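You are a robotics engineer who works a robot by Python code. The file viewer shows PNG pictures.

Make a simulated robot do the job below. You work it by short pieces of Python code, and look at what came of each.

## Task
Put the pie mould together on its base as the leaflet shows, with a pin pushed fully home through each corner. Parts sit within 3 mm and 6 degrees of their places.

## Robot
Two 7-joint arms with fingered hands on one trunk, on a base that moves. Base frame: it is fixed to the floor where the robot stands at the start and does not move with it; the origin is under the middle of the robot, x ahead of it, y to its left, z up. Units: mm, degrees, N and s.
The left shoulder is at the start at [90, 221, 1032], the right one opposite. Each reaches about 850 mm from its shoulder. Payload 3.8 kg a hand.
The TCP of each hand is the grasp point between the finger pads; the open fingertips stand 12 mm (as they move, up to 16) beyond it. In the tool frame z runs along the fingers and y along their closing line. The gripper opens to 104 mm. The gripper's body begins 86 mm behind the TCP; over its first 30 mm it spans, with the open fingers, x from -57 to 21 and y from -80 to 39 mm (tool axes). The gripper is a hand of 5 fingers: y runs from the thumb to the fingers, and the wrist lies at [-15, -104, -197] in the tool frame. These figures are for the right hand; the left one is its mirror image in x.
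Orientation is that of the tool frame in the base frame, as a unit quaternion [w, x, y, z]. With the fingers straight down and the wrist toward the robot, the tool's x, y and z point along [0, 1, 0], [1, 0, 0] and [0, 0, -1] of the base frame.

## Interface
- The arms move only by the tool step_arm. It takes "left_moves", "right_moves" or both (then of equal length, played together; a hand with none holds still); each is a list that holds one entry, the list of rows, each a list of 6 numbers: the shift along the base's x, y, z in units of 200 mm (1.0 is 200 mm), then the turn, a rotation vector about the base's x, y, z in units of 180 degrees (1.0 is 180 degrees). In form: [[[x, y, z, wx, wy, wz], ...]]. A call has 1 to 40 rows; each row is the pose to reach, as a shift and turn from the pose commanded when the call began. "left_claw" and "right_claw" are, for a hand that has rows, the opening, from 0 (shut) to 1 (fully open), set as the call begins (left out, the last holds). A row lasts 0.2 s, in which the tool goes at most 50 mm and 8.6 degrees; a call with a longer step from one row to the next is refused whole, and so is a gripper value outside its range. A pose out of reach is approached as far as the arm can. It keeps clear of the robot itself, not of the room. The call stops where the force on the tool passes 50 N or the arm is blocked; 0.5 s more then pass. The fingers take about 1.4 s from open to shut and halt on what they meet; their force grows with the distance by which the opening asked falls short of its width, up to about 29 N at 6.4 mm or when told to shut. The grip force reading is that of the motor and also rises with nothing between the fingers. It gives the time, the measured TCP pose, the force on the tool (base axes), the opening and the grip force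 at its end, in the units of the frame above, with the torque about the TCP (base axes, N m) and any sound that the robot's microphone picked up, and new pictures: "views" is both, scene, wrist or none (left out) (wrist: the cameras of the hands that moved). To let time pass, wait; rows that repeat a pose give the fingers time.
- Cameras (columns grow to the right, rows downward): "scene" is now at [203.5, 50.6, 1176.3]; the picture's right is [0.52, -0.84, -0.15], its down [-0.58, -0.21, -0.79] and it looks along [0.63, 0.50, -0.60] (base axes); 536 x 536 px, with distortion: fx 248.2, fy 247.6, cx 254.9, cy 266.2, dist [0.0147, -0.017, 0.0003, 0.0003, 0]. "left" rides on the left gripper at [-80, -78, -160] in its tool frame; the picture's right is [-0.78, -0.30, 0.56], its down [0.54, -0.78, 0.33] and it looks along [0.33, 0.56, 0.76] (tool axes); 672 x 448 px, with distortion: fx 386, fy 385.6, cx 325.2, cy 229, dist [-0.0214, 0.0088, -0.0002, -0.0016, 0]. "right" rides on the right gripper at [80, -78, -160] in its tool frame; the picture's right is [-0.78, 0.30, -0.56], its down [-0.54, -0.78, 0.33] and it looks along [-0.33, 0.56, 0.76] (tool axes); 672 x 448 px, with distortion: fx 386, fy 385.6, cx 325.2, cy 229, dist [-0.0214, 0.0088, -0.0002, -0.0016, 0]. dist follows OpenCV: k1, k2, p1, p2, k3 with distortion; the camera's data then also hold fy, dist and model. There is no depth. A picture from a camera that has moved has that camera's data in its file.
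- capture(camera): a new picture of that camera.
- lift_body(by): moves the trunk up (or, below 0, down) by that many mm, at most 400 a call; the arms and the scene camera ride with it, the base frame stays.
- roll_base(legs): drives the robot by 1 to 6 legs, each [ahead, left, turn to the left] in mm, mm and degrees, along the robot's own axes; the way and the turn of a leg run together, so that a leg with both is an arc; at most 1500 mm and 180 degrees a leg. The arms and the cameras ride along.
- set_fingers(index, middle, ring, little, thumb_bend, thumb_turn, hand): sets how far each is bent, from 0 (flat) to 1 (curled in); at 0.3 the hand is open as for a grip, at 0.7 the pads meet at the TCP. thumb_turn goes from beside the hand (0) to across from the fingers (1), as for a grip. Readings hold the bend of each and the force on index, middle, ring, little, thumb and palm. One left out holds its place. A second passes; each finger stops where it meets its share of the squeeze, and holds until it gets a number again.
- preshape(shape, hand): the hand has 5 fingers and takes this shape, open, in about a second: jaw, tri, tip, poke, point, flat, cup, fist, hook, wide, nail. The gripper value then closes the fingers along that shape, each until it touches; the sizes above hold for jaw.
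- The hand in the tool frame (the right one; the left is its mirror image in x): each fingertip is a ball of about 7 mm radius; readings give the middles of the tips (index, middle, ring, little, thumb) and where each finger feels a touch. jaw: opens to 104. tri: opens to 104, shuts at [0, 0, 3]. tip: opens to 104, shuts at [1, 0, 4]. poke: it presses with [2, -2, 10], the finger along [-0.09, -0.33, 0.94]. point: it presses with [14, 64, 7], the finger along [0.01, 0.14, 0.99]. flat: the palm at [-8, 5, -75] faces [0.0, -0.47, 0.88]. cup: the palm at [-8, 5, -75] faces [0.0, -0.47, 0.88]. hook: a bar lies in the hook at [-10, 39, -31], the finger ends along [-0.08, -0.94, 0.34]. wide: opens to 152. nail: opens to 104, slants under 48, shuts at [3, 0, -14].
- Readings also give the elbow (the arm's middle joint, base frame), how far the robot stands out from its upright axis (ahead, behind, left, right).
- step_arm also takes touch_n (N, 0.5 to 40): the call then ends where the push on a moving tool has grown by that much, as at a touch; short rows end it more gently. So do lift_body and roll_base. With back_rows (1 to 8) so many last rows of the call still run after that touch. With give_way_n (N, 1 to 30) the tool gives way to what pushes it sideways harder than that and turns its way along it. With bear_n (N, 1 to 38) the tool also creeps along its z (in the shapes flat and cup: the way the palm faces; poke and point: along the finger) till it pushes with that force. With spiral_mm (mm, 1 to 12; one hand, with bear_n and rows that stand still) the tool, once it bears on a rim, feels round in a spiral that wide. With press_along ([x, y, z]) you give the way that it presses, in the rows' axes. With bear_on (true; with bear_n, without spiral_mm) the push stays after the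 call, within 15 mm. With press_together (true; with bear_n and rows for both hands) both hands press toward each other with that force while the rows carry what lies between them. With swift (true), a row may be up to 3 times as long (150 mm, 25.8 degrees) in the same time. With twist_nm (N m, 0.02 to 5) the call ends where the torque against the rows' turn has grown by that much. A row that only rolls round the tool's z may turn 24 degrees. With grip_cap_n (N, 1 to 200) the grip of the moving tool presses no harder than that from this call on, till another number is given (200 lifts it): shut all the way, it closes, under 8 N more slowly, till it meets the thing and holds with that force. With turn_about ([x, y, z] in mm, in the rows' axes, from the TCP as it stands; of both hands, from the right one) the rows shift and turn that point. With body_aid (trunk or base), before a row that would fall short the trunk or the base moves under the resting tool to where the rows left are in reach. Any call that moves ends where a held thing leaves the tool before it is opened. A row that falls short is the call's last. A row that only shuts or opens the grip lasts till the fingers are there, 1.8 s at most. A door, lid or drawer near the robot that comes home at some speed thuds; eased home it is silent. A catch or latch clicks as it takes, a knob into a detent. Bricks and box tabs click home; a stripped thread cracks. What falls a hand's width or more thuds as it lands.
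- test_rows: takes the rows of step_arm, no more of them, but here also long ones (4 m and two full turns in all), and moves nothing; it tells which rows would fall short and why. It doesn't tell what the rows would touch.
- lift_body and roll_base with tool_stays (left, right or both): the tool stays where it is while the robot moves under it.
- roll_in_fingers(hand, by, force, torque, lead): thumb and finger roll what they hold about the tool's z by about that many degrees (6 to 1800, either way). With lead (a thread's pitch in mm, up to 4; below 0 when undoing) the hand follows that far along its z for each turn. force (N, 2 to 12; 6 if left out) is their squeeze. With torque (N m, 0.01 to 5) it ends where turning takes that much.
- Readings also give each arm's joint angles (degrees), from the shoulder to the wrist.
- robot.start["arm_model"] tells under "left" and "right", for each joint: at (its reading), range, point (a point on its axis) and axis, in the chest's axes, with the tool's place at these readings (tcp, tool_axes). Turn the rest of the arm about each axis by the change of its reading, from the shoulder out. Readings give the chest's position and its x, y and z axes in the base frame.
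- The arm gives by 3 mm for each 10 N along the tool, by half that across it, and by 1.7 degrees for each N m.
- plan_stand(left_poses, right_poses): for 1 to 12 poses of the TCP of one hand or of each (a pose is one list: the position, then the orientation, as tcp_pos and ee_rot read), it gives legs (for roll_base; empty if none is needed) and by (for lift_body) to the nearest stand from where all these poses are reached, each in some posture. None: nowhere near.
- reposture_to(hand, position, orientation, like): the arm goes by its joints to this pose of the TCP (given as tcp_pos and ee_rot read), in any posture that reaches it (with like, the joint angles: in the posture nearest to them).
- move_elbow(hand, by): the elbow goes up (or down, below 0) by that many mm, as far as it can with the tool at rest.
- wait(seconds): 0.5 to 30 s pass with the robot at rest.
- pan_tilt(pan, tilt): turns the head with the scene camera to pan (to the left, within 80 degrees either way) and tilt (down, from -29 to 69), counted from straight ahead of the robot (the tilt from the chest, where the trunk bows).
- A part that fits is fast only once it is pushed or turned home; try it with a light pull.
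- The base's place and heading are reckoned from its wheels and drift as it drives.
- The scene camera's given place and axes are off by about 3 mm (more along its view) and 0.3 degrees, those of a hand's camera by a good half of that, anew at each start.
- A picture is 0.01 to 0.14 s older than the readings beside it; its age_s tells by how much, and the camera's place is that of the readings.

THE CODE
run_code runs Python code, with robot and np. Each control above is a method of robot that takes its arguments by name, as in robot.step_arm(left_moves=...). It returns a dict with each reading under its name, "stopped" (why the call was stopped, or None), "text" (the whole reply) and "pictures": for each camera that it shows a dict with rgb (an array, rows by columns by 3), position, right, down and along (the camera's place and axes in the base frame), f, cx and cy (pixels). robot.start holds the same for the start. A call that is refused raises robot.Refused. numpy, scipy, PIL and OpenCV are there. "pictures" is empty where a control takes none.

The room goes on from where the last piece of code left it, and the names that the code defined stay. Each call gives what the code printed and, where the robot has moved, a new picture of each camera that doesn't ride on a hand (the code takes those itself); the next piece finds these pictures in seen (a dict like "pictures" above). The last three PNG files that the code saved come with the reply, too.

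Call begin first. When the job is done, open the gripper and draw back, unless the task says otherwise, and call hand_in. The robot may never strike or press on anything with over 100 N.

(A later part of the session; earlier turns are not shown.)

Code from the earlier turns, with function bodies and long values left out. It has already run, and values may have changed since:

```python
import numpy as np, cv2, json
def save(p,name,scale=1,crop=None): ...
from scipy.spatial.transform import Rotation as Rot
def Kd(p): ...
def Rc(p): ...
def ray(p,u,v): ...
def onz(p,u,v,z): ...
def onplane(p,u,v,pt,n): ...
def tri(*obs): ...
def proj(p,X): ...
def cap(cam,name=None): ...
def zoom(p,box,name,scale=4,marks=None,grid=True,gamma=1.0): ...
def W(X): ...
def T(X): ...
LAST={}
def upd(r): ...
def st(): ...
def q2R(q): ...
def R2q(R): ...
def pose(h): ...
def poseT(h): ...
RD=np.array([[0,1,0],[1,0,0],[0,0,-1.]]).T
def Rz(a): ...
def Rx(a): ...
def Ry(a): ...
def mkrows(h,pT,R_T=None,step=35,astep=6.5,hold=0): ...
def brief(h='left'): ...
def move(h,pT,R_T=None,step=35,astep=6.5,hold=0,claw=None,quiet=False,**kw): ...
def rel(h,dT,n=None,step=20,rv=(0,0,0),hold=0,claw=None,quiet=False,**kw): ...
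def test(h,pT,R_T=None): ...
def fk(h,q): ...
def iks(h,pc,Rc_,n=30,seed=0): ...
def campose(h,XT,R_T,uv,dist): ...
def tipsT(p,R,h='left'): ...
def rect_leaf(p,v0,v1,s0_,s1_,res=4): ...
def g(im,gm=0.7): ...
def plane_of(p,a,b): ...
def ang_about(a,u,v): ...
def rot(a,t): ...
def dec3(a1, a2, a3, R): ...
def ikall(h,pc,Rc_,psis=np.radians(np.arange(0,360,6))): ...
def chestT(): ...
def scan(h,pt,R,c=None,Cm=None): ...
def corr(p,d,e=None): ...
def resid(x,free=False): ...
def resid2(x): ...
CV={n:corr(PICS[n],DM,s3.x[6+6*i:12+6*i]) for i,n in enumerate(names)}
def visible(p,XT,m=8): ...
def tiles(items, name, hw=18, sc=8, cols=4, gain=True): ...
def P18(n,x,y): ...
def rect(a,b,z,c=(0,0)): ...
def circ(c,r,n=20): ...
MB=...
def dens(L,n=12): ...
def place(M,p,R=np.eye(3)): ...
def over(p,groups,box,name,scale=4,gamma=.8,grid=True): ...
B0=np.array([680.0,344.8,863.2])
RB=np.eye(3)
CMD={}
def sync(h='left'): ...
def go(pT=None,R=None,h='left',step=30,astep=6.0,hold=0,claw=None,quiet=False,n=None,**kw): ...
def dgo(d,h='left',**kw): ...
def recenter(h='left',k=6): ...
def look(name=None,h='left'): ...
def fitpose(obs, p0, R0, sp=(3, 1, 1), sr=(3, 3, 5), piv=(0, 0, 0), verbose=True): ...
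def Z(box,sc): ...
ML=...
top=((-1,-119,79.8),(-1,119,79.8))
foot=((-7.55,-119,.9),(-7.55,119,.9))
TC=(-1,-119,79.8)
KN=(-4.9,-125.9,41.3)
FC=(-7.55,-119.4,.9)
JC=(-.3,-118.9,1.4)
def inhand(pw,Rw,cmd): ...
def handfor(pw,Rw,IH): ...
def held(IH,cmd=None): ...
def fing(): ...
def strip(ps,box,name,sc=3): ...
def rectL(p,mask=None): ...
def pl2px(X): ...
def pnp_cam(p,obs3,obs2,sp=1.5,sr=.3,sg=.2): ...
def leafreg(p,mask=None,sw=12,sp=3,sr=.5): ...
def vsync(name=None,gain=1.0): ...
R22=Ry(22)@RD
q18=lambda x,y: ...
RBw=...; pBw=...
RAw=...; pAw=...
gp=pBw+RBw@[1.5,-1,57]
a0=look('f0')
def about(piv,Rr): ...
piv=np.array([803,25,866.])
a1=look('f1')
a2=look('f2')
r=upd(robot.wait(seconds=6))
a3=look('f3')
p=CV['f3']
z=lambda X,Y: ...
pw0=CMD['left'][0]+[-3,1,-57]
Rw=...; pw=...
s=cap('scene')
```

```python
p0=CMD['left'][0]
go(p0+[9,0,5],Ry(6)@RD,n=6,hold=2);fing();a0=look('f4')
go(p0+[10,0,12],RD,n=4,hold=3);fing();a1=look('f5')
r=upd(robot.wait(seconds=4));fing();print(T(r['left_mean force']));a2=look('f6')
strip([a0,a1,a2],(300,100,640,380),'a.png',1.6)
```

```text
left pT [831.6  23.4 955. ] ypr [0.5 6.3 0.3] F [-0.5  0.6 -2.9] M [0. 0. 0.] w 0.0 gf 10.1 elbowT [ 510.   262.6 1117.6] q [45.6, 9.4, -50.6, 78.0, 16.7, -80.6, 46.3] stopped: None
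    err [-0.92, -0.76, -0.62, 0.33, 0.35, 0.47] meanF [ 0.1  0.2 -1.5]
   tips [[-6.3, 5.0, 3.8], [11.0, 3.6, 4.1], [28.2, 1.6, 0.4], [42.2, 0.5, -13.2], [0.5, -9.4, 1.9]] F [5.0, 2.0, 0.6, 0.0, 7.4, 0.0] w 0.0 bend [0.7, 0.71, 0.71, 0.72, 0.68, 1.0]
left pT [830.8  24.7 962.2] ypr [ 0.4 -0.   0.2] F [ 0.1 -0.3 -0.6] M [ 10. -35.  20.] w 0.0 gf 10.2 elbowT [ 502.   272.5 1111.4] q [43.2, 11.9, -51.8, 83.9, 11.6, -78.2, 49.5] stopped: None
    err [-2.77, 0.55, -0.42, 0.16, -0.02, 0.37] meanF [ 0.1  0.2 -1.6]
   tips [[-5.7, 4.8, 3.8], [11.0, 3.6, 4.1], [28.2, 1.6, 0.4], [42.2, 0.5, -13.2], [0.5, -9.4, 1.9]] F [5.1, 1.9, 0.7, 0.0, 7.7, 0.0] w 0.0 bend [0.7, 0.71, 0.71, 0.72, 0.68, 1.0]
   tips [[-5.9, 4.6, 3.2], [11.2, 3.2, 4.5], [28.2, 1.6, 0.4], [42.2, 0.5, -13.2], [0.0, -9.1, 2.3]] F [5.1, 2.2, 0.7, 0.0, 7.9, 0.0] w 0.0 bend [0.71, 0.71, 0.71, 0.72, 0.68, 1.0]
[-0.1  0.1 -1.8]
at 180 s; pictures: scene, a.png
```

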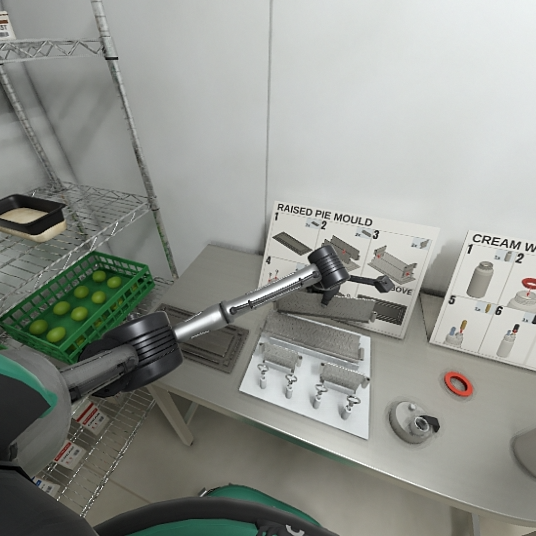

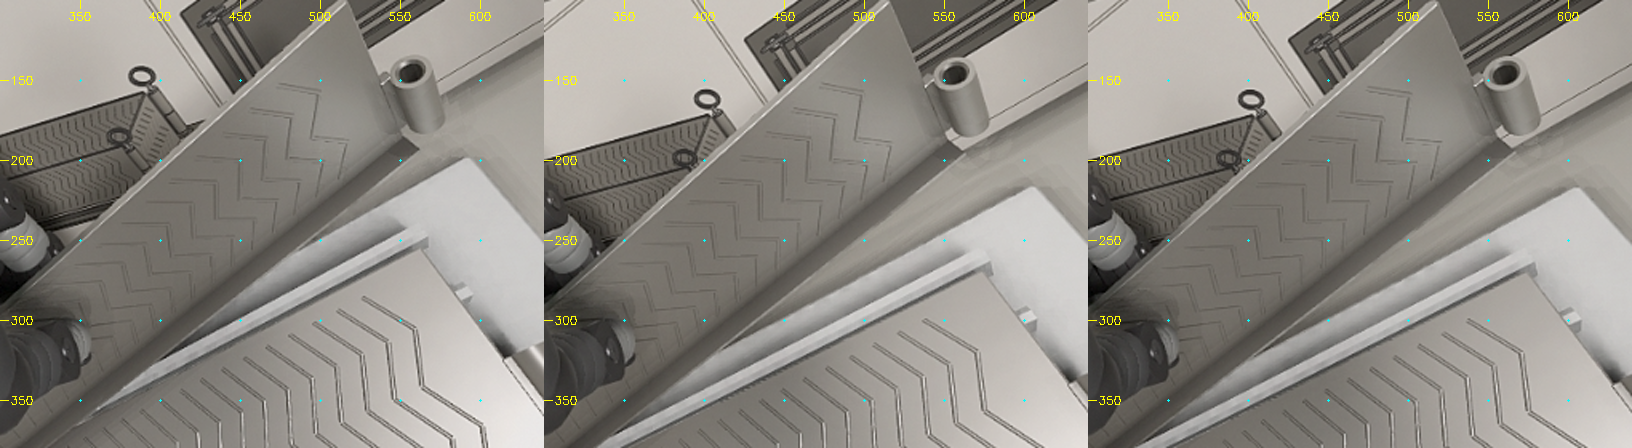

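```python
p=look('f7');zoom(p,(280,70,600,400),'a.png',4,gamma=.8)
s=cap('scene');zoom(s,(255,270,390,350),'b.png',8)
```

```text
at 180 s; pictures: a.png, b.png
```

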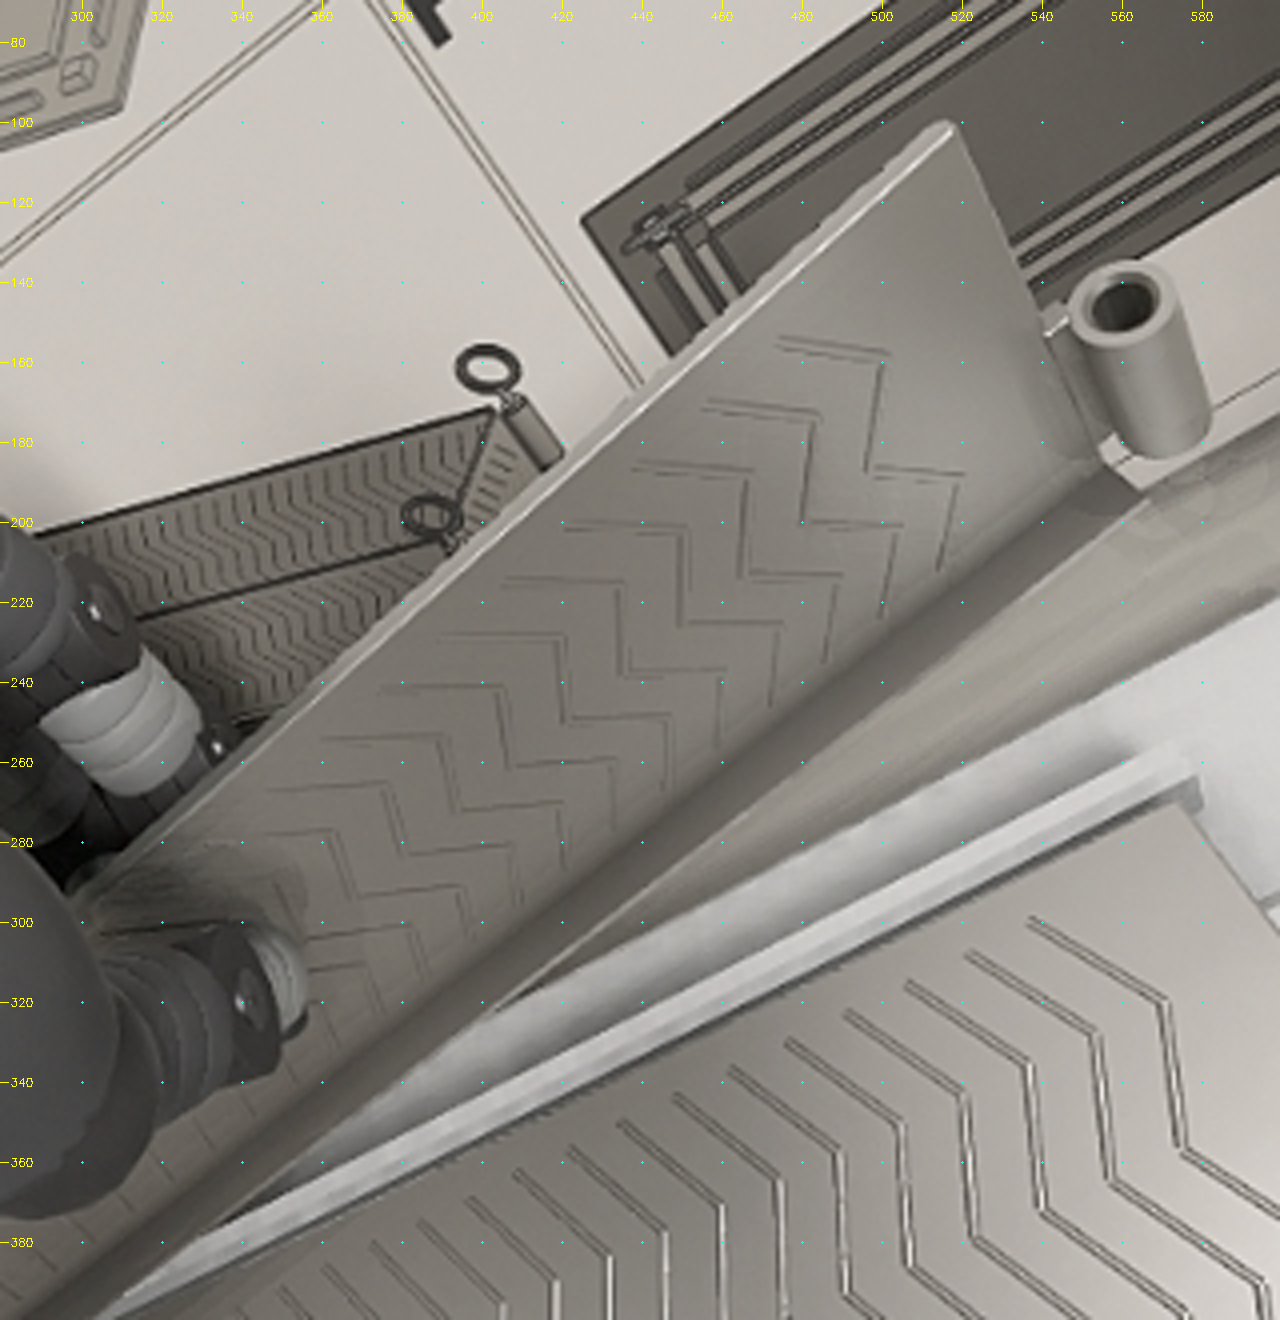

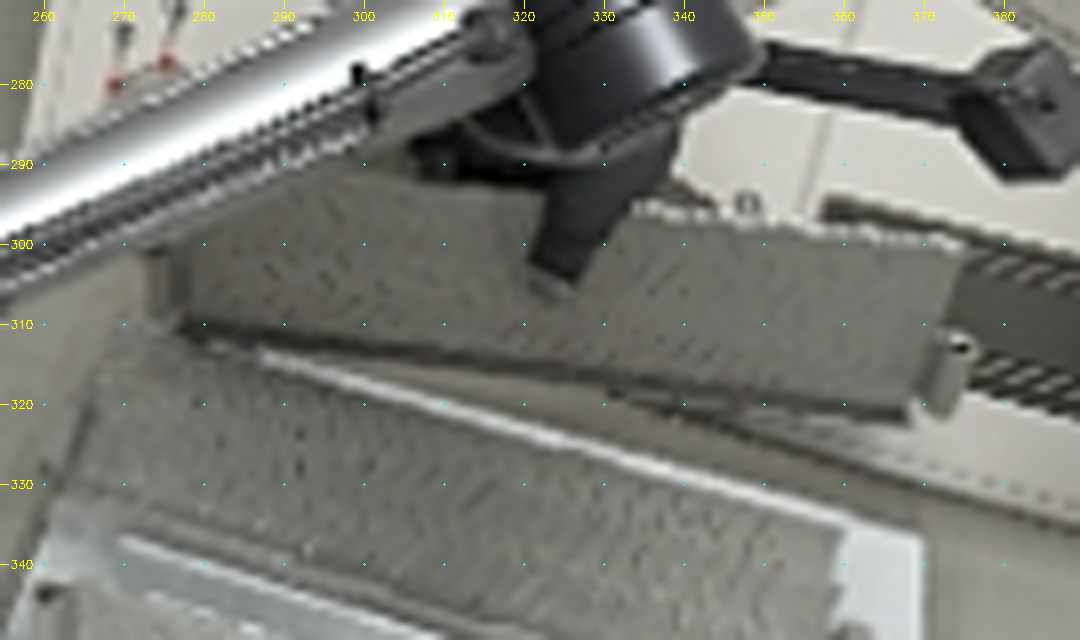

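```python
z=Z((280,70),4)
ob=[(p,'p',TC,z(953,128)),(p,'p',KN,z(1121,302)),(p,'p',FC,z(1145,492)),(p,'p',JC,z(1104,463),.8),(p,'l',top,z(640,404)),(p,'l',top,z(200,797)),(p,'l',foot,z(480,1010)),(p,'l',foot,z(200,1230))]
pw,Rw=fitpose(ob,CMD['left'][0]+[-2.3,1,-57],Rz(8),sp=(1,1,1),sr=(3,15,6),piv=(0,0,57));print(pw,Rot.from_matrix(Rw).as_euler('ZYX',degrees=True))
print([pw+Rw@[a,b,0] for a in(-7.7,7.7) for b in(-119,119)])
IH=inhand(pw,Rw,p['cmd'])
over(p,[place(ML,pw,Rw)],(280,70,600,400),'a.png',3.5)
over(s,[place(ML,pw,Rw),place(ML,pAw,RAw)],(255,270,390,350),'b.png',8)
```

```text
dx [0.38, 0.42, -0.09, -3.98, 1.59, -0.43] sd [0.52, 0.26, 0.79, 0.17, 0.25, 0.12] res [-0.5, -0.1, -0.4, -3.4, 0.6, 2.8, -1.3, -0.2, 1.3, 0.8, 0.9, -1.7]
[830.   21.7 905.7] [ 7.5  2.1 -3.7]
[array([838.2, -97. , 913.7]), array([806.6, 138.4, 898.2]), array([853.4, -95. , 913.1]), array([821.9, 140.4, 897.7])]
at 180 s; pictures: a.png, b.png
```

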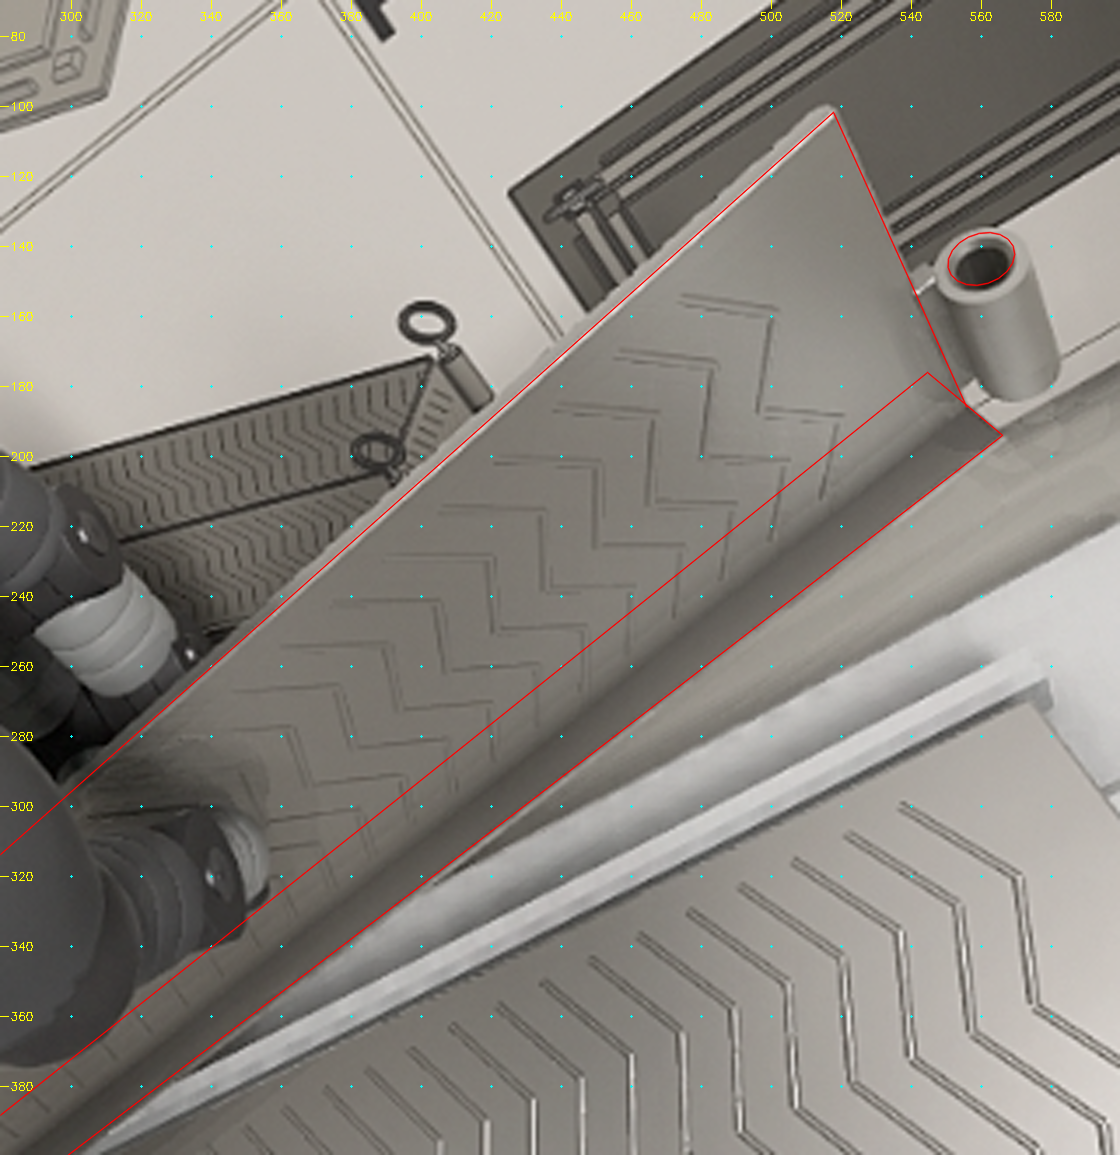

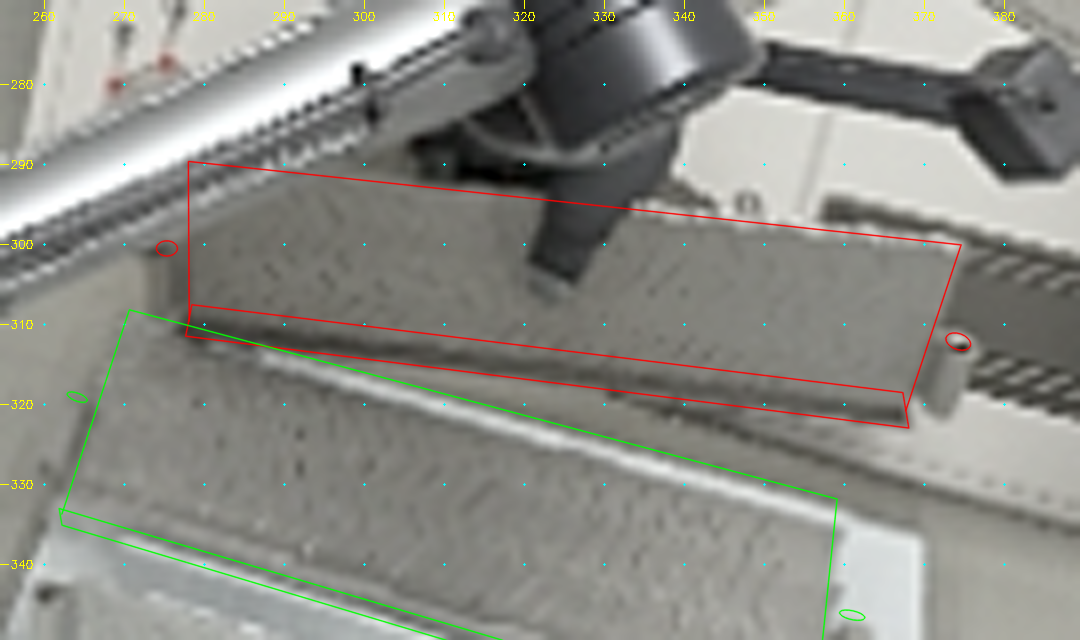

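```python
def gowall(pw,Rw,**kw):
    ph,Rh=handfor(pw,Rw,IH);return go(ph,Rh,**kw)
def ok():
    f=LAST['left_finger forces'];return f[4]>3 and sum(f[:4])>3
gowall((829,21.7,906),np.eye(3),n=5,touch_n=4);fing()
gowall((826,22,925),np.eye(3),step=5,touch_n=4);fing()
for Rw_,nm in[(Rz(180),'far')]:
  for zz in (0,25):
    ph,Rh=handfor(B0+[42,0,zz],Rw_,IH)
    o=[a for a in scan('left',ph,Rh) if a[1][5]<0 and a[1][1]<90];print(nm,len(o),*( [round(o[0][0]),o[0][1],o[0][2]] if o else []))
assert ok()
gowall((800,345,915),np.eye(3),step=12);fing()
assert ok()
gowall((722,345,885),np.eye(3),step=10,hold=2);fing()
p=look('f8');over(p,[place(ML,*held(IH)),place(MB,B0,RB)],(280,70,672,448),'a.png',3)
```

```text
left pT [828.6  19.1 963.1] ypr [-7.6 -1.4  4. ] F [-0.1 -0.7 -1.4] M [ -3. -10. -30.] w 0.1 gf 10.2 elbowT [ 502.7  279.  1112.2] q [43.9, 13.0, -54.1, 84.9, 12.6, -76.0, 43.0] stopped: None
    err [-2.1, -0.91, 0.05, 0.08, 0.2, 0.03] meanF 
   tips [[-5.9, 4.6, 3.2], [11.2, 3.2, 4.5], [28.2, 1.6, 0.4], [42.2, 0.5, -13.2], [0.0, -9.1, 2.3]] F [5.1, 2.2, 0.7, 0.1, 7.9, 0.0] w 0.1 bend [0.71, 0.71, 0.71, 0.72, 0.68, 1.0]
left pT [826.4  19.9 981. ] ypr [-7.7 -1.3  4. ] F [ 0.7  0.1 -1.3] M [ 19.  -6. -20.] w 0.1 gf 9.7 elbowT [ 507.   280.9 1116.1] q [44.6, 13.3, -53.2, 87.5, 13.4, -78.9, 42.7] stopped: None
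    err [-1.27, -0.43, -1.05, 0.03, 0.3, -0.04] meanF 
   tips [[-5.9, 4.6, 3.2], [11.2, 3.2, 4.5], [28.2, 1.6, 0.4], [42.2, 0.5, -13.2], [0.0, -9.1, 2.3]] F [5.0, 2.3, 0.5, 0.1, 7.9, 0.0] w 0.1 bend [0.71, 0.71, 0.71, 0.72, 0.68, 1.0]
far 14 11 [  90.5  -10.3  135.7   52.7 -142.7  -88.4  145.6] [ 581.5  202.7 1290.5]
far 17 10 [  92.9  -13.1  132.1   56.7 -140.1  -90.2  142.9] [ 580.6  189.9 1304.1]
left pT [800.4 344.6 970.9] ypr [-7.7 -1.5  3.9] F [-0.1 -0.8 -1. ] M [-47. -17. -50.] w 0.3 gf 10.3 elbowT [ 384.1  476.6 1176.1] q [25.8, 58.7, -32.8, 100.2, 44.9, -56.0, 21.3] stopped: None
    err [-1.31, 1.29, -1.15, -0.01, 0.14, -0.05] meanF 
   tips [[-5.9, 4.6, 3.2], [11.2, 3.2, 4.5], [27.8, 1.0, 0.7], [42.2, 0.5, -13.2], [0.2, -10.0, 2.9]] F [4.9, 2.0, 0.7, 0.0, 7.8, 0.1] w 0.3 bend [0.71, 0.71, 0.71, 0.72, 0.68, 1.0]
left pT [722.2 343.3 941.6] ypr [-7.7 -1.5  3.9] F [ 0.2  0.6 -2.4] M [ 16. -15.  10.] w 0.3 gf 10.5 elbowT [ 331.6  508.9 1217. ] q [9.5, 72.8, -31.1, 114.4, 39.2, -46.5, 36.7] stopped: None
    err [-1.5, -0.05, -0.45, -0.01, 0.14, -0.05] meanF [-0.1 -0.1 -1.8]
   tips [[-5.9, 4.6, 3.2], [11.2, 3.2, 4.5], [27.8, 1.0, 0.7], [42.2, 0.5, -13.2], [0.2, -10.0, 2.9]] F [4.9, 2.0, 1.0, 0.0, 7.7, 0.1] w 0.3 bend [0.71, 0.71, 0.71, 0.72, 0.68, 1.0]
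at 191 s; pictures: scene, a.png
```

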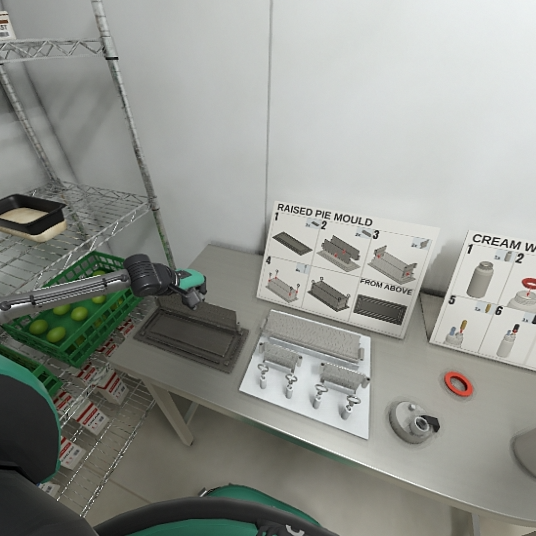

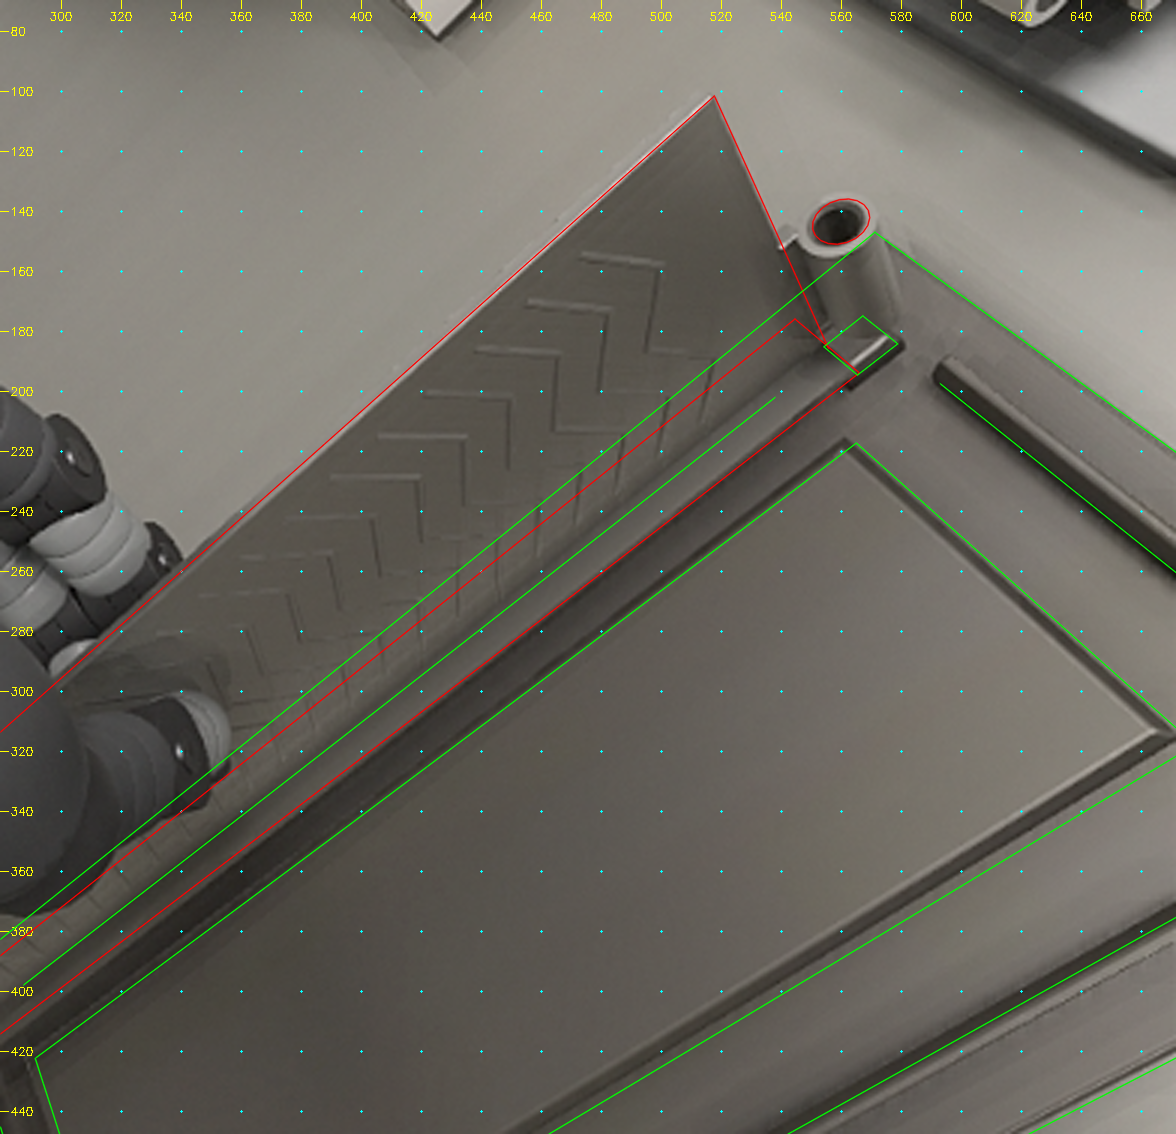

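```python
def rowsfor(targets,h='left'):
    p0,R0=CMD[h];rows=[];prev=np.zeros(3)
    for p,R in targets:
        rv=Rot.from_matrix(R@R0.T).as_rotvec();a=np.linalg.norm(rv)
        if a>1e-6:
            c=[rv,rv*(1-2*np.pi/a)];rv=min(c,key=lambda x:np.linalg.norm(x-prev))
        prev=rv;rows.append(list(map(float,np.r_[W(p-p0)/200,W(rv)/np.pi])))
    return rows
tg=[handfor((722,345,885),Rz(-a),IH) for a in np.arange(6,181,6)]+[handfor((722,345,863),Rz(-180),IH)]
print(robot.test_rows(left_moves=[rowsfor(tg)])['text'])
for a in (60,120,150,170,180,183):
    ph,Rh=handfor((722,345,870),Rz(-a),IH)
    o=[x for x in scan('left',ph,Rh) if x[1][5]<0 and x[1][1]<90 and x[1][4]>0];print(a,len(o),*( [round(o[0][0]),o[0][1],o[0][2]] if o else []))
```

```text
every row is in reach
left fingertips at the last pose, as now bent (base frame): [[578.0, 549.0, 917.0], [582.0, 532.0, 917.0], [587.0, 516.0, 922.0], [590.0, 503.0, 936.0], [593.0, 545.0, 917.0]]
60 28 55 [ 19.6  63.3 -30.2  89.3  98.7 -58.9 -68.6] [ 360.4  488.4 1184.5]
120 18 31 [  79.8   50.6 -108.2   59.4  132.9  -83.4 -131.4] [ 491.3  442.4 1264.6]
150 13 18 [  81.7   40.4 -113.    51.1  125.3  -95.7 -154.3] [ 525.1  403.1 1263.6]
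170 9 6 [  72.4   38.6  -92.3   51.6  100.7 -106.7 -165.6] [ 523.5  393.8 1234.1]
180 0
183 0
at 191 s; pictures: scene
```

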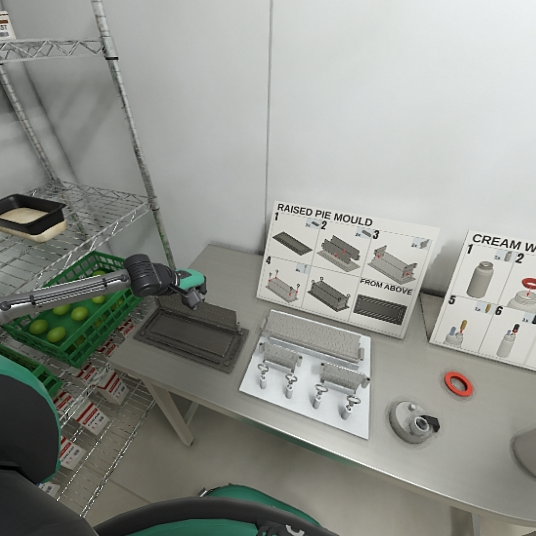

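```python
for a in (50,100,150):
    r=gowall((722,345,886),Rz(-a),astep=3.5);fing()
    if r['stopped'] or not ok(): break
p=look('f9');over(p,[place(ML,*held(IH)),place(MB,B0,RB)],(280,70,672,448),'a.png',3)
```

```text
left pT [719.4 342.3 943.2] ypr [-57.6  -1.7   4.2] F [ 0.4  0.4 -2.7] M [ -6. -19. -10.] w 0.8 gf 10.0 elbowT [ 347.   507.7 1215.2] q [18.5, 70.7, -33.5, 97.1, 98.0, -48.4, -54.8] stopped: None
    err [-2.44, -0.34, 0.15, 0.04, -0.19, 0.06] meanF 
   tips [[-5.9, 4.6, 3.2], [11.2, 3.2, 4.5], [27.8, 1.0, 0.7], [42.2, 0.5, -13.2], [0.2, -10.0, 2.9]] F [4.8, 2.0, 0.9, 0.0, 7.5, 0.0] w 0.8 bend [0.71, 0.71, 0.71, 0.72, 0.68, 1.0]
left pT [717.8 344.2 942.5] ypr [-107.3   -1.7    4.2] F [-0.7  0.2 -1.6] M [ 0.  0. 10.] w 0.7 gf 10.3 elbowT [ 423.6  461.1 1177.4] q [38.0, 53.4, -38.6, 72.4, 100.2, -90.1, -103.8] stopped: None
    err [-2.27, 0.63, -0.55, -0.19, -0.22, 0.37] meanF 
   tips [[-5.9, 4.6, 3.2], [11.2, 3.2, 4.5], [27.8, 1.0, 0.7], [42.2, 0.5, -13.2], [0.1, -9.8, 2.7]] F [4.8, 1.8, 0.8, 0.0, 7.4, 0.1] w 0.7 bend [0.71, 0.71, 0.72, 0.72, 0.68, 1.0]
left pT [718.4 345.7 943.5] ypr [-157.4   -1.6    4.1] F [-0.3 -0.  -1.5] M [-26.  18.  30.] w 0.0 gf 10.3 elbowT [ 497.5  409.7 1196. ] q [58.3, 41.8, -61.0, 55.4, 91.2, -112.3, -146.5] stopped: None
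    err [-1.32, 0.15, 0.45, -0.1, 0.0, 0.27] meanF 
   tips [[-6.0, 4.6, 2.5], [11.5, 1.9, 4.5], [27.3, 0.1, -0.2], [42.2, 0.5, -13.2], [-0.5, -9.4, 3.1]] F [5.0, 2.4, 0.6, 0.1, 7.8, 0.0] w 0.0 bend [0.71, 0.71, 0.72, 0.72, 0.69, 1.0]
at 201 s; pictures: scene, a.png
```

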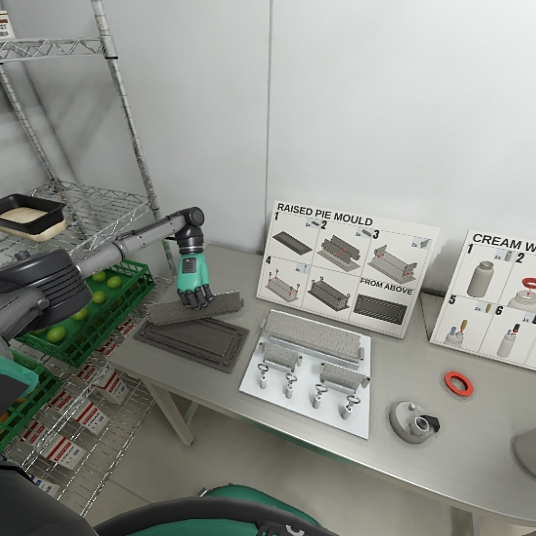

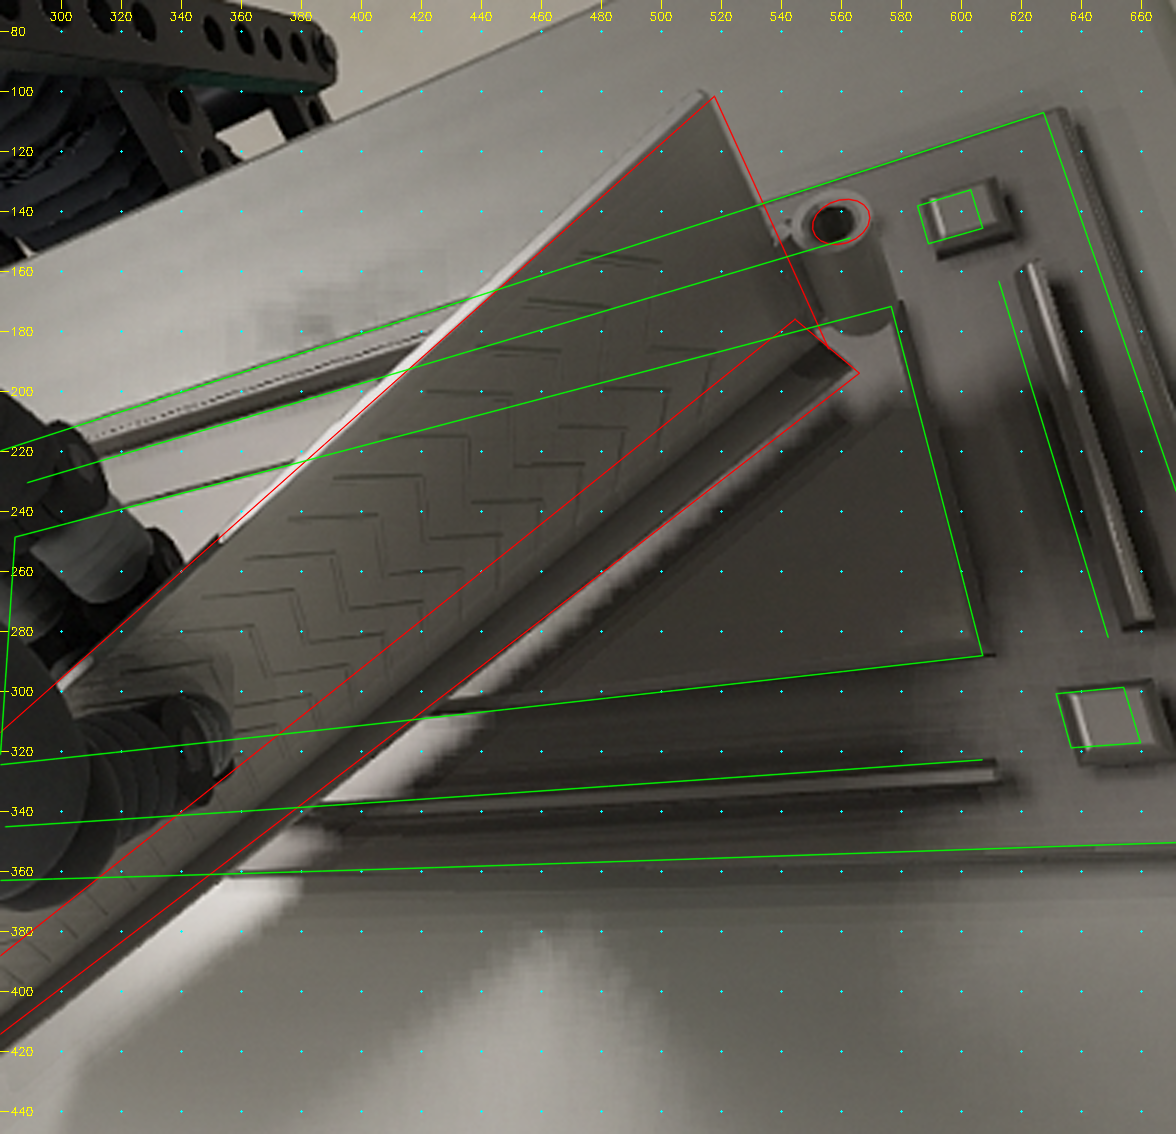

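```python
gowall((722,345,895),Rz(-150),quiet=True)
r=upd(robot.roll_base(legs=[[0,0,-14]],tool_stays='left'));print(r['stopped'],LAST['robot x, y, heading']);brief();fing();brief('right')
assert ok() and not r['stopped']
sync()
r=gowall((722,345,885),Rz(-180),astep=3.5,hold=2);fing()
p=look('f10');over(p,[place(ML,*held(IH)),place(MB,B0,RB)],(280,20,672,400),'a.png',3.3)
```

```text
None [260.9, 97.8, 3.2]
left pT [719.1 344.4 952.2] ypr [-157.8   -1.6    4.2] F [ 0.6  0.5 -2.4] M [ 38. -12.  20.] w 0.0 gf 10.2 elbowT [ 509.5  454.8 1228.6] q [44.8, 68.1, -56.1, 75.0, 104.4, -104.6, -141.3] stopped: None
   tips [[-6.0, 4.6, 2.5], [11.2, 3.0, 3.8], [29.4, 0.7, 0.6], [42.2, 0.5, -13.2], [-0.5, -9.4, 3.1]] F [5.2, 2.3, 0.9, 0.0, 8.2, 0.0] w 0.0 bend [0.71, 0.71, 0.71, 0.72, 0.69, 1.0]
right pT [ 591.8 -301.6 1271.5] ypr [-14.   0.   0.] F [ 0.6 -0.1  1. ] M [ -3. -10. -10.] w 103.8 gf 0.0 elbowT [ 299.8 -491.3 1283.1] q [66.9, 66.8, -31.2, 132.6, -105.2, 103.3, -127.5] stopped: None
left pT [720.1 347.3 941.6] ypr [172.6  -1.9   3.7] F [-0.2  0.7 -1.5] M [  4. -22. -10.] w 0.0 gf 9.6 elbowT [ 526.6  434.  1217.2] q [48.8, 62.6, -60.7, 75.7, 89.0, -113.4, -163.1] stopped: None
    err [-0.19, 0.63, -0.45, 0.28, 0.31, 0.26] meanF [ 0.2  0.  -2.2]
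   tips [[-6.0, 4.6, 2.5], [11.5, 2.5, 4.3], [27.9, 0.3, 0.5], [42.2, 0.5, -13.2], [-0.5, -9.4, 3.1]] F [5.4, 1.9, 1.1, 0.0, 8.6, 0.0] w 0.0 bend [0.71, 0.71, 0.71, 0.72, 0.69, 1.0]
at 207 s; pictures: scene, a.png
```

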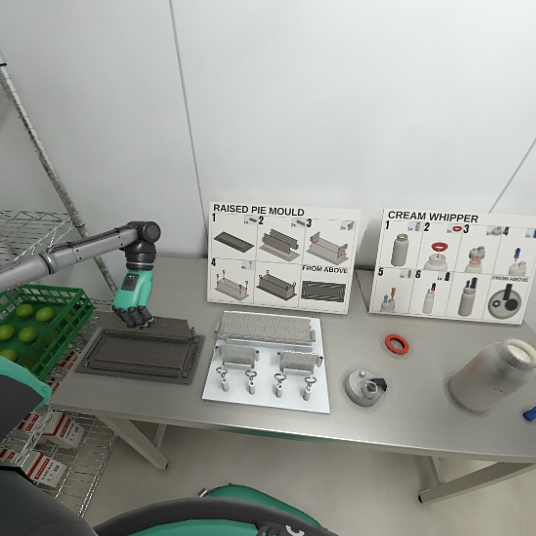

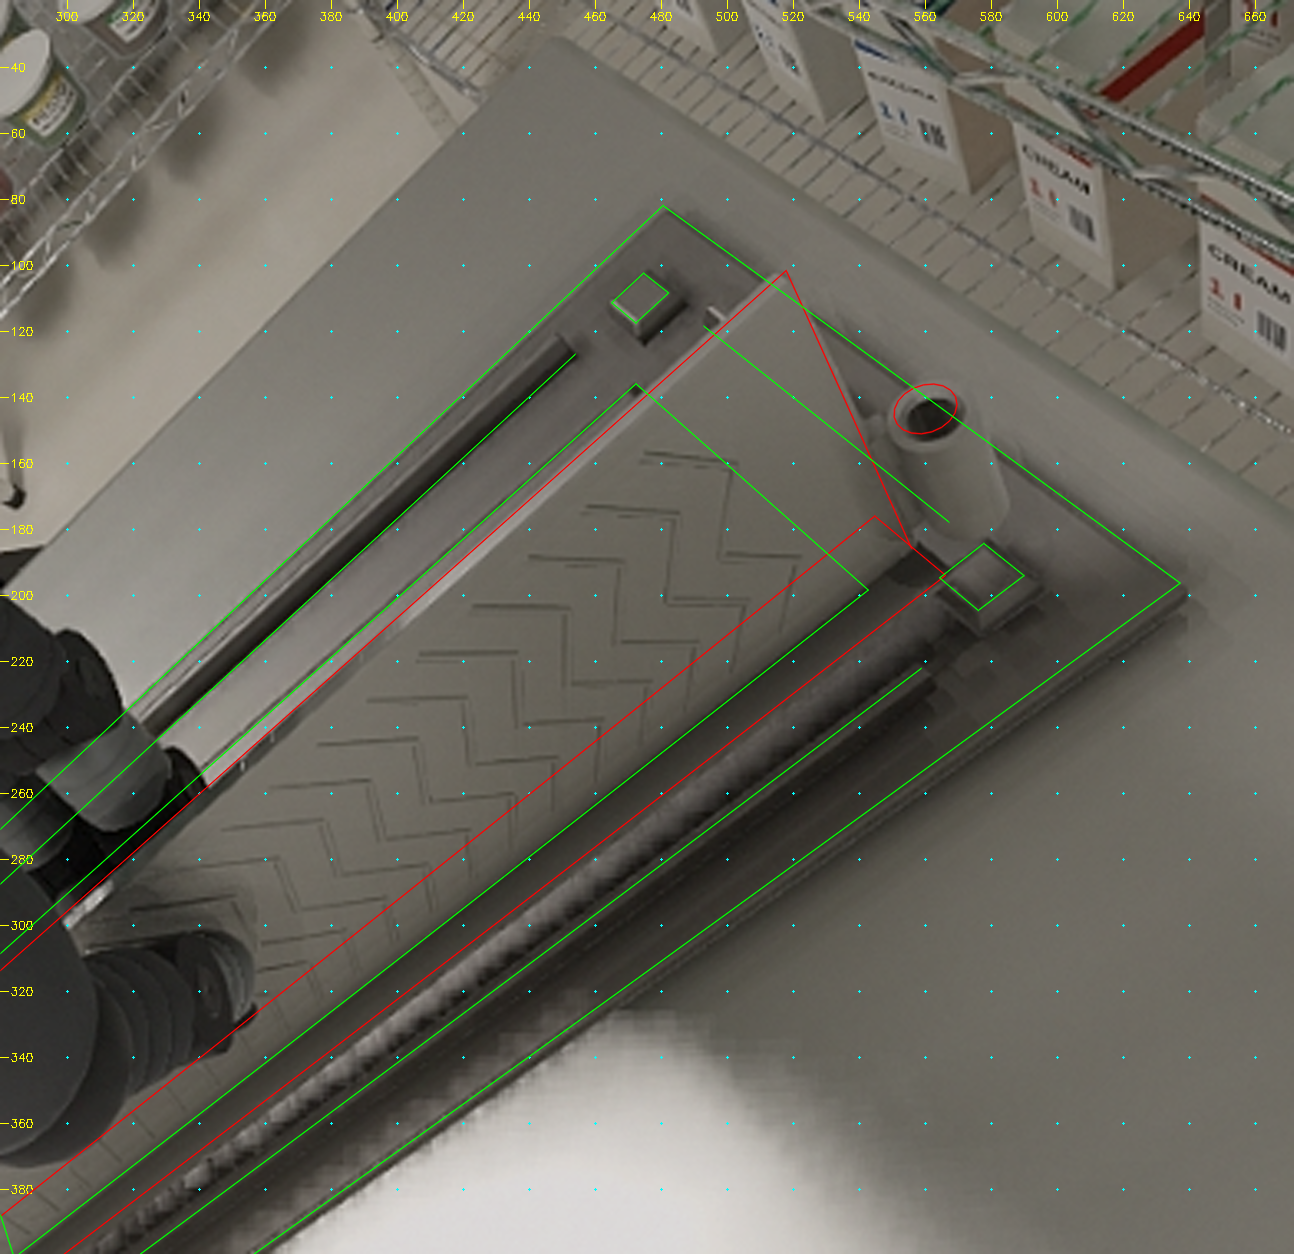

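```python
def enh(p,lo=20,hi=150,gm=.8):
    q=dict(p);q['rgb']=(255*np.clip((p['rgb'].astype(float)-lo)/(hi-lo),0,1)**gm).astype(np.uint8);return q
p=look('f10');pe=enh(p,20,140)
zoom(pe,(440,70,650,240),'a.png',6.5)
zoom(enh(p,15,120),(280,220,480,420),'b.png',6)
s=cap('scene');over(s,[place(ML,*held(IH)),place(MB,B0,RB)],(65,300,215,395),'c.png',9)
```

```text
at 207 s; pictures: a.png, b.png, c.png
```

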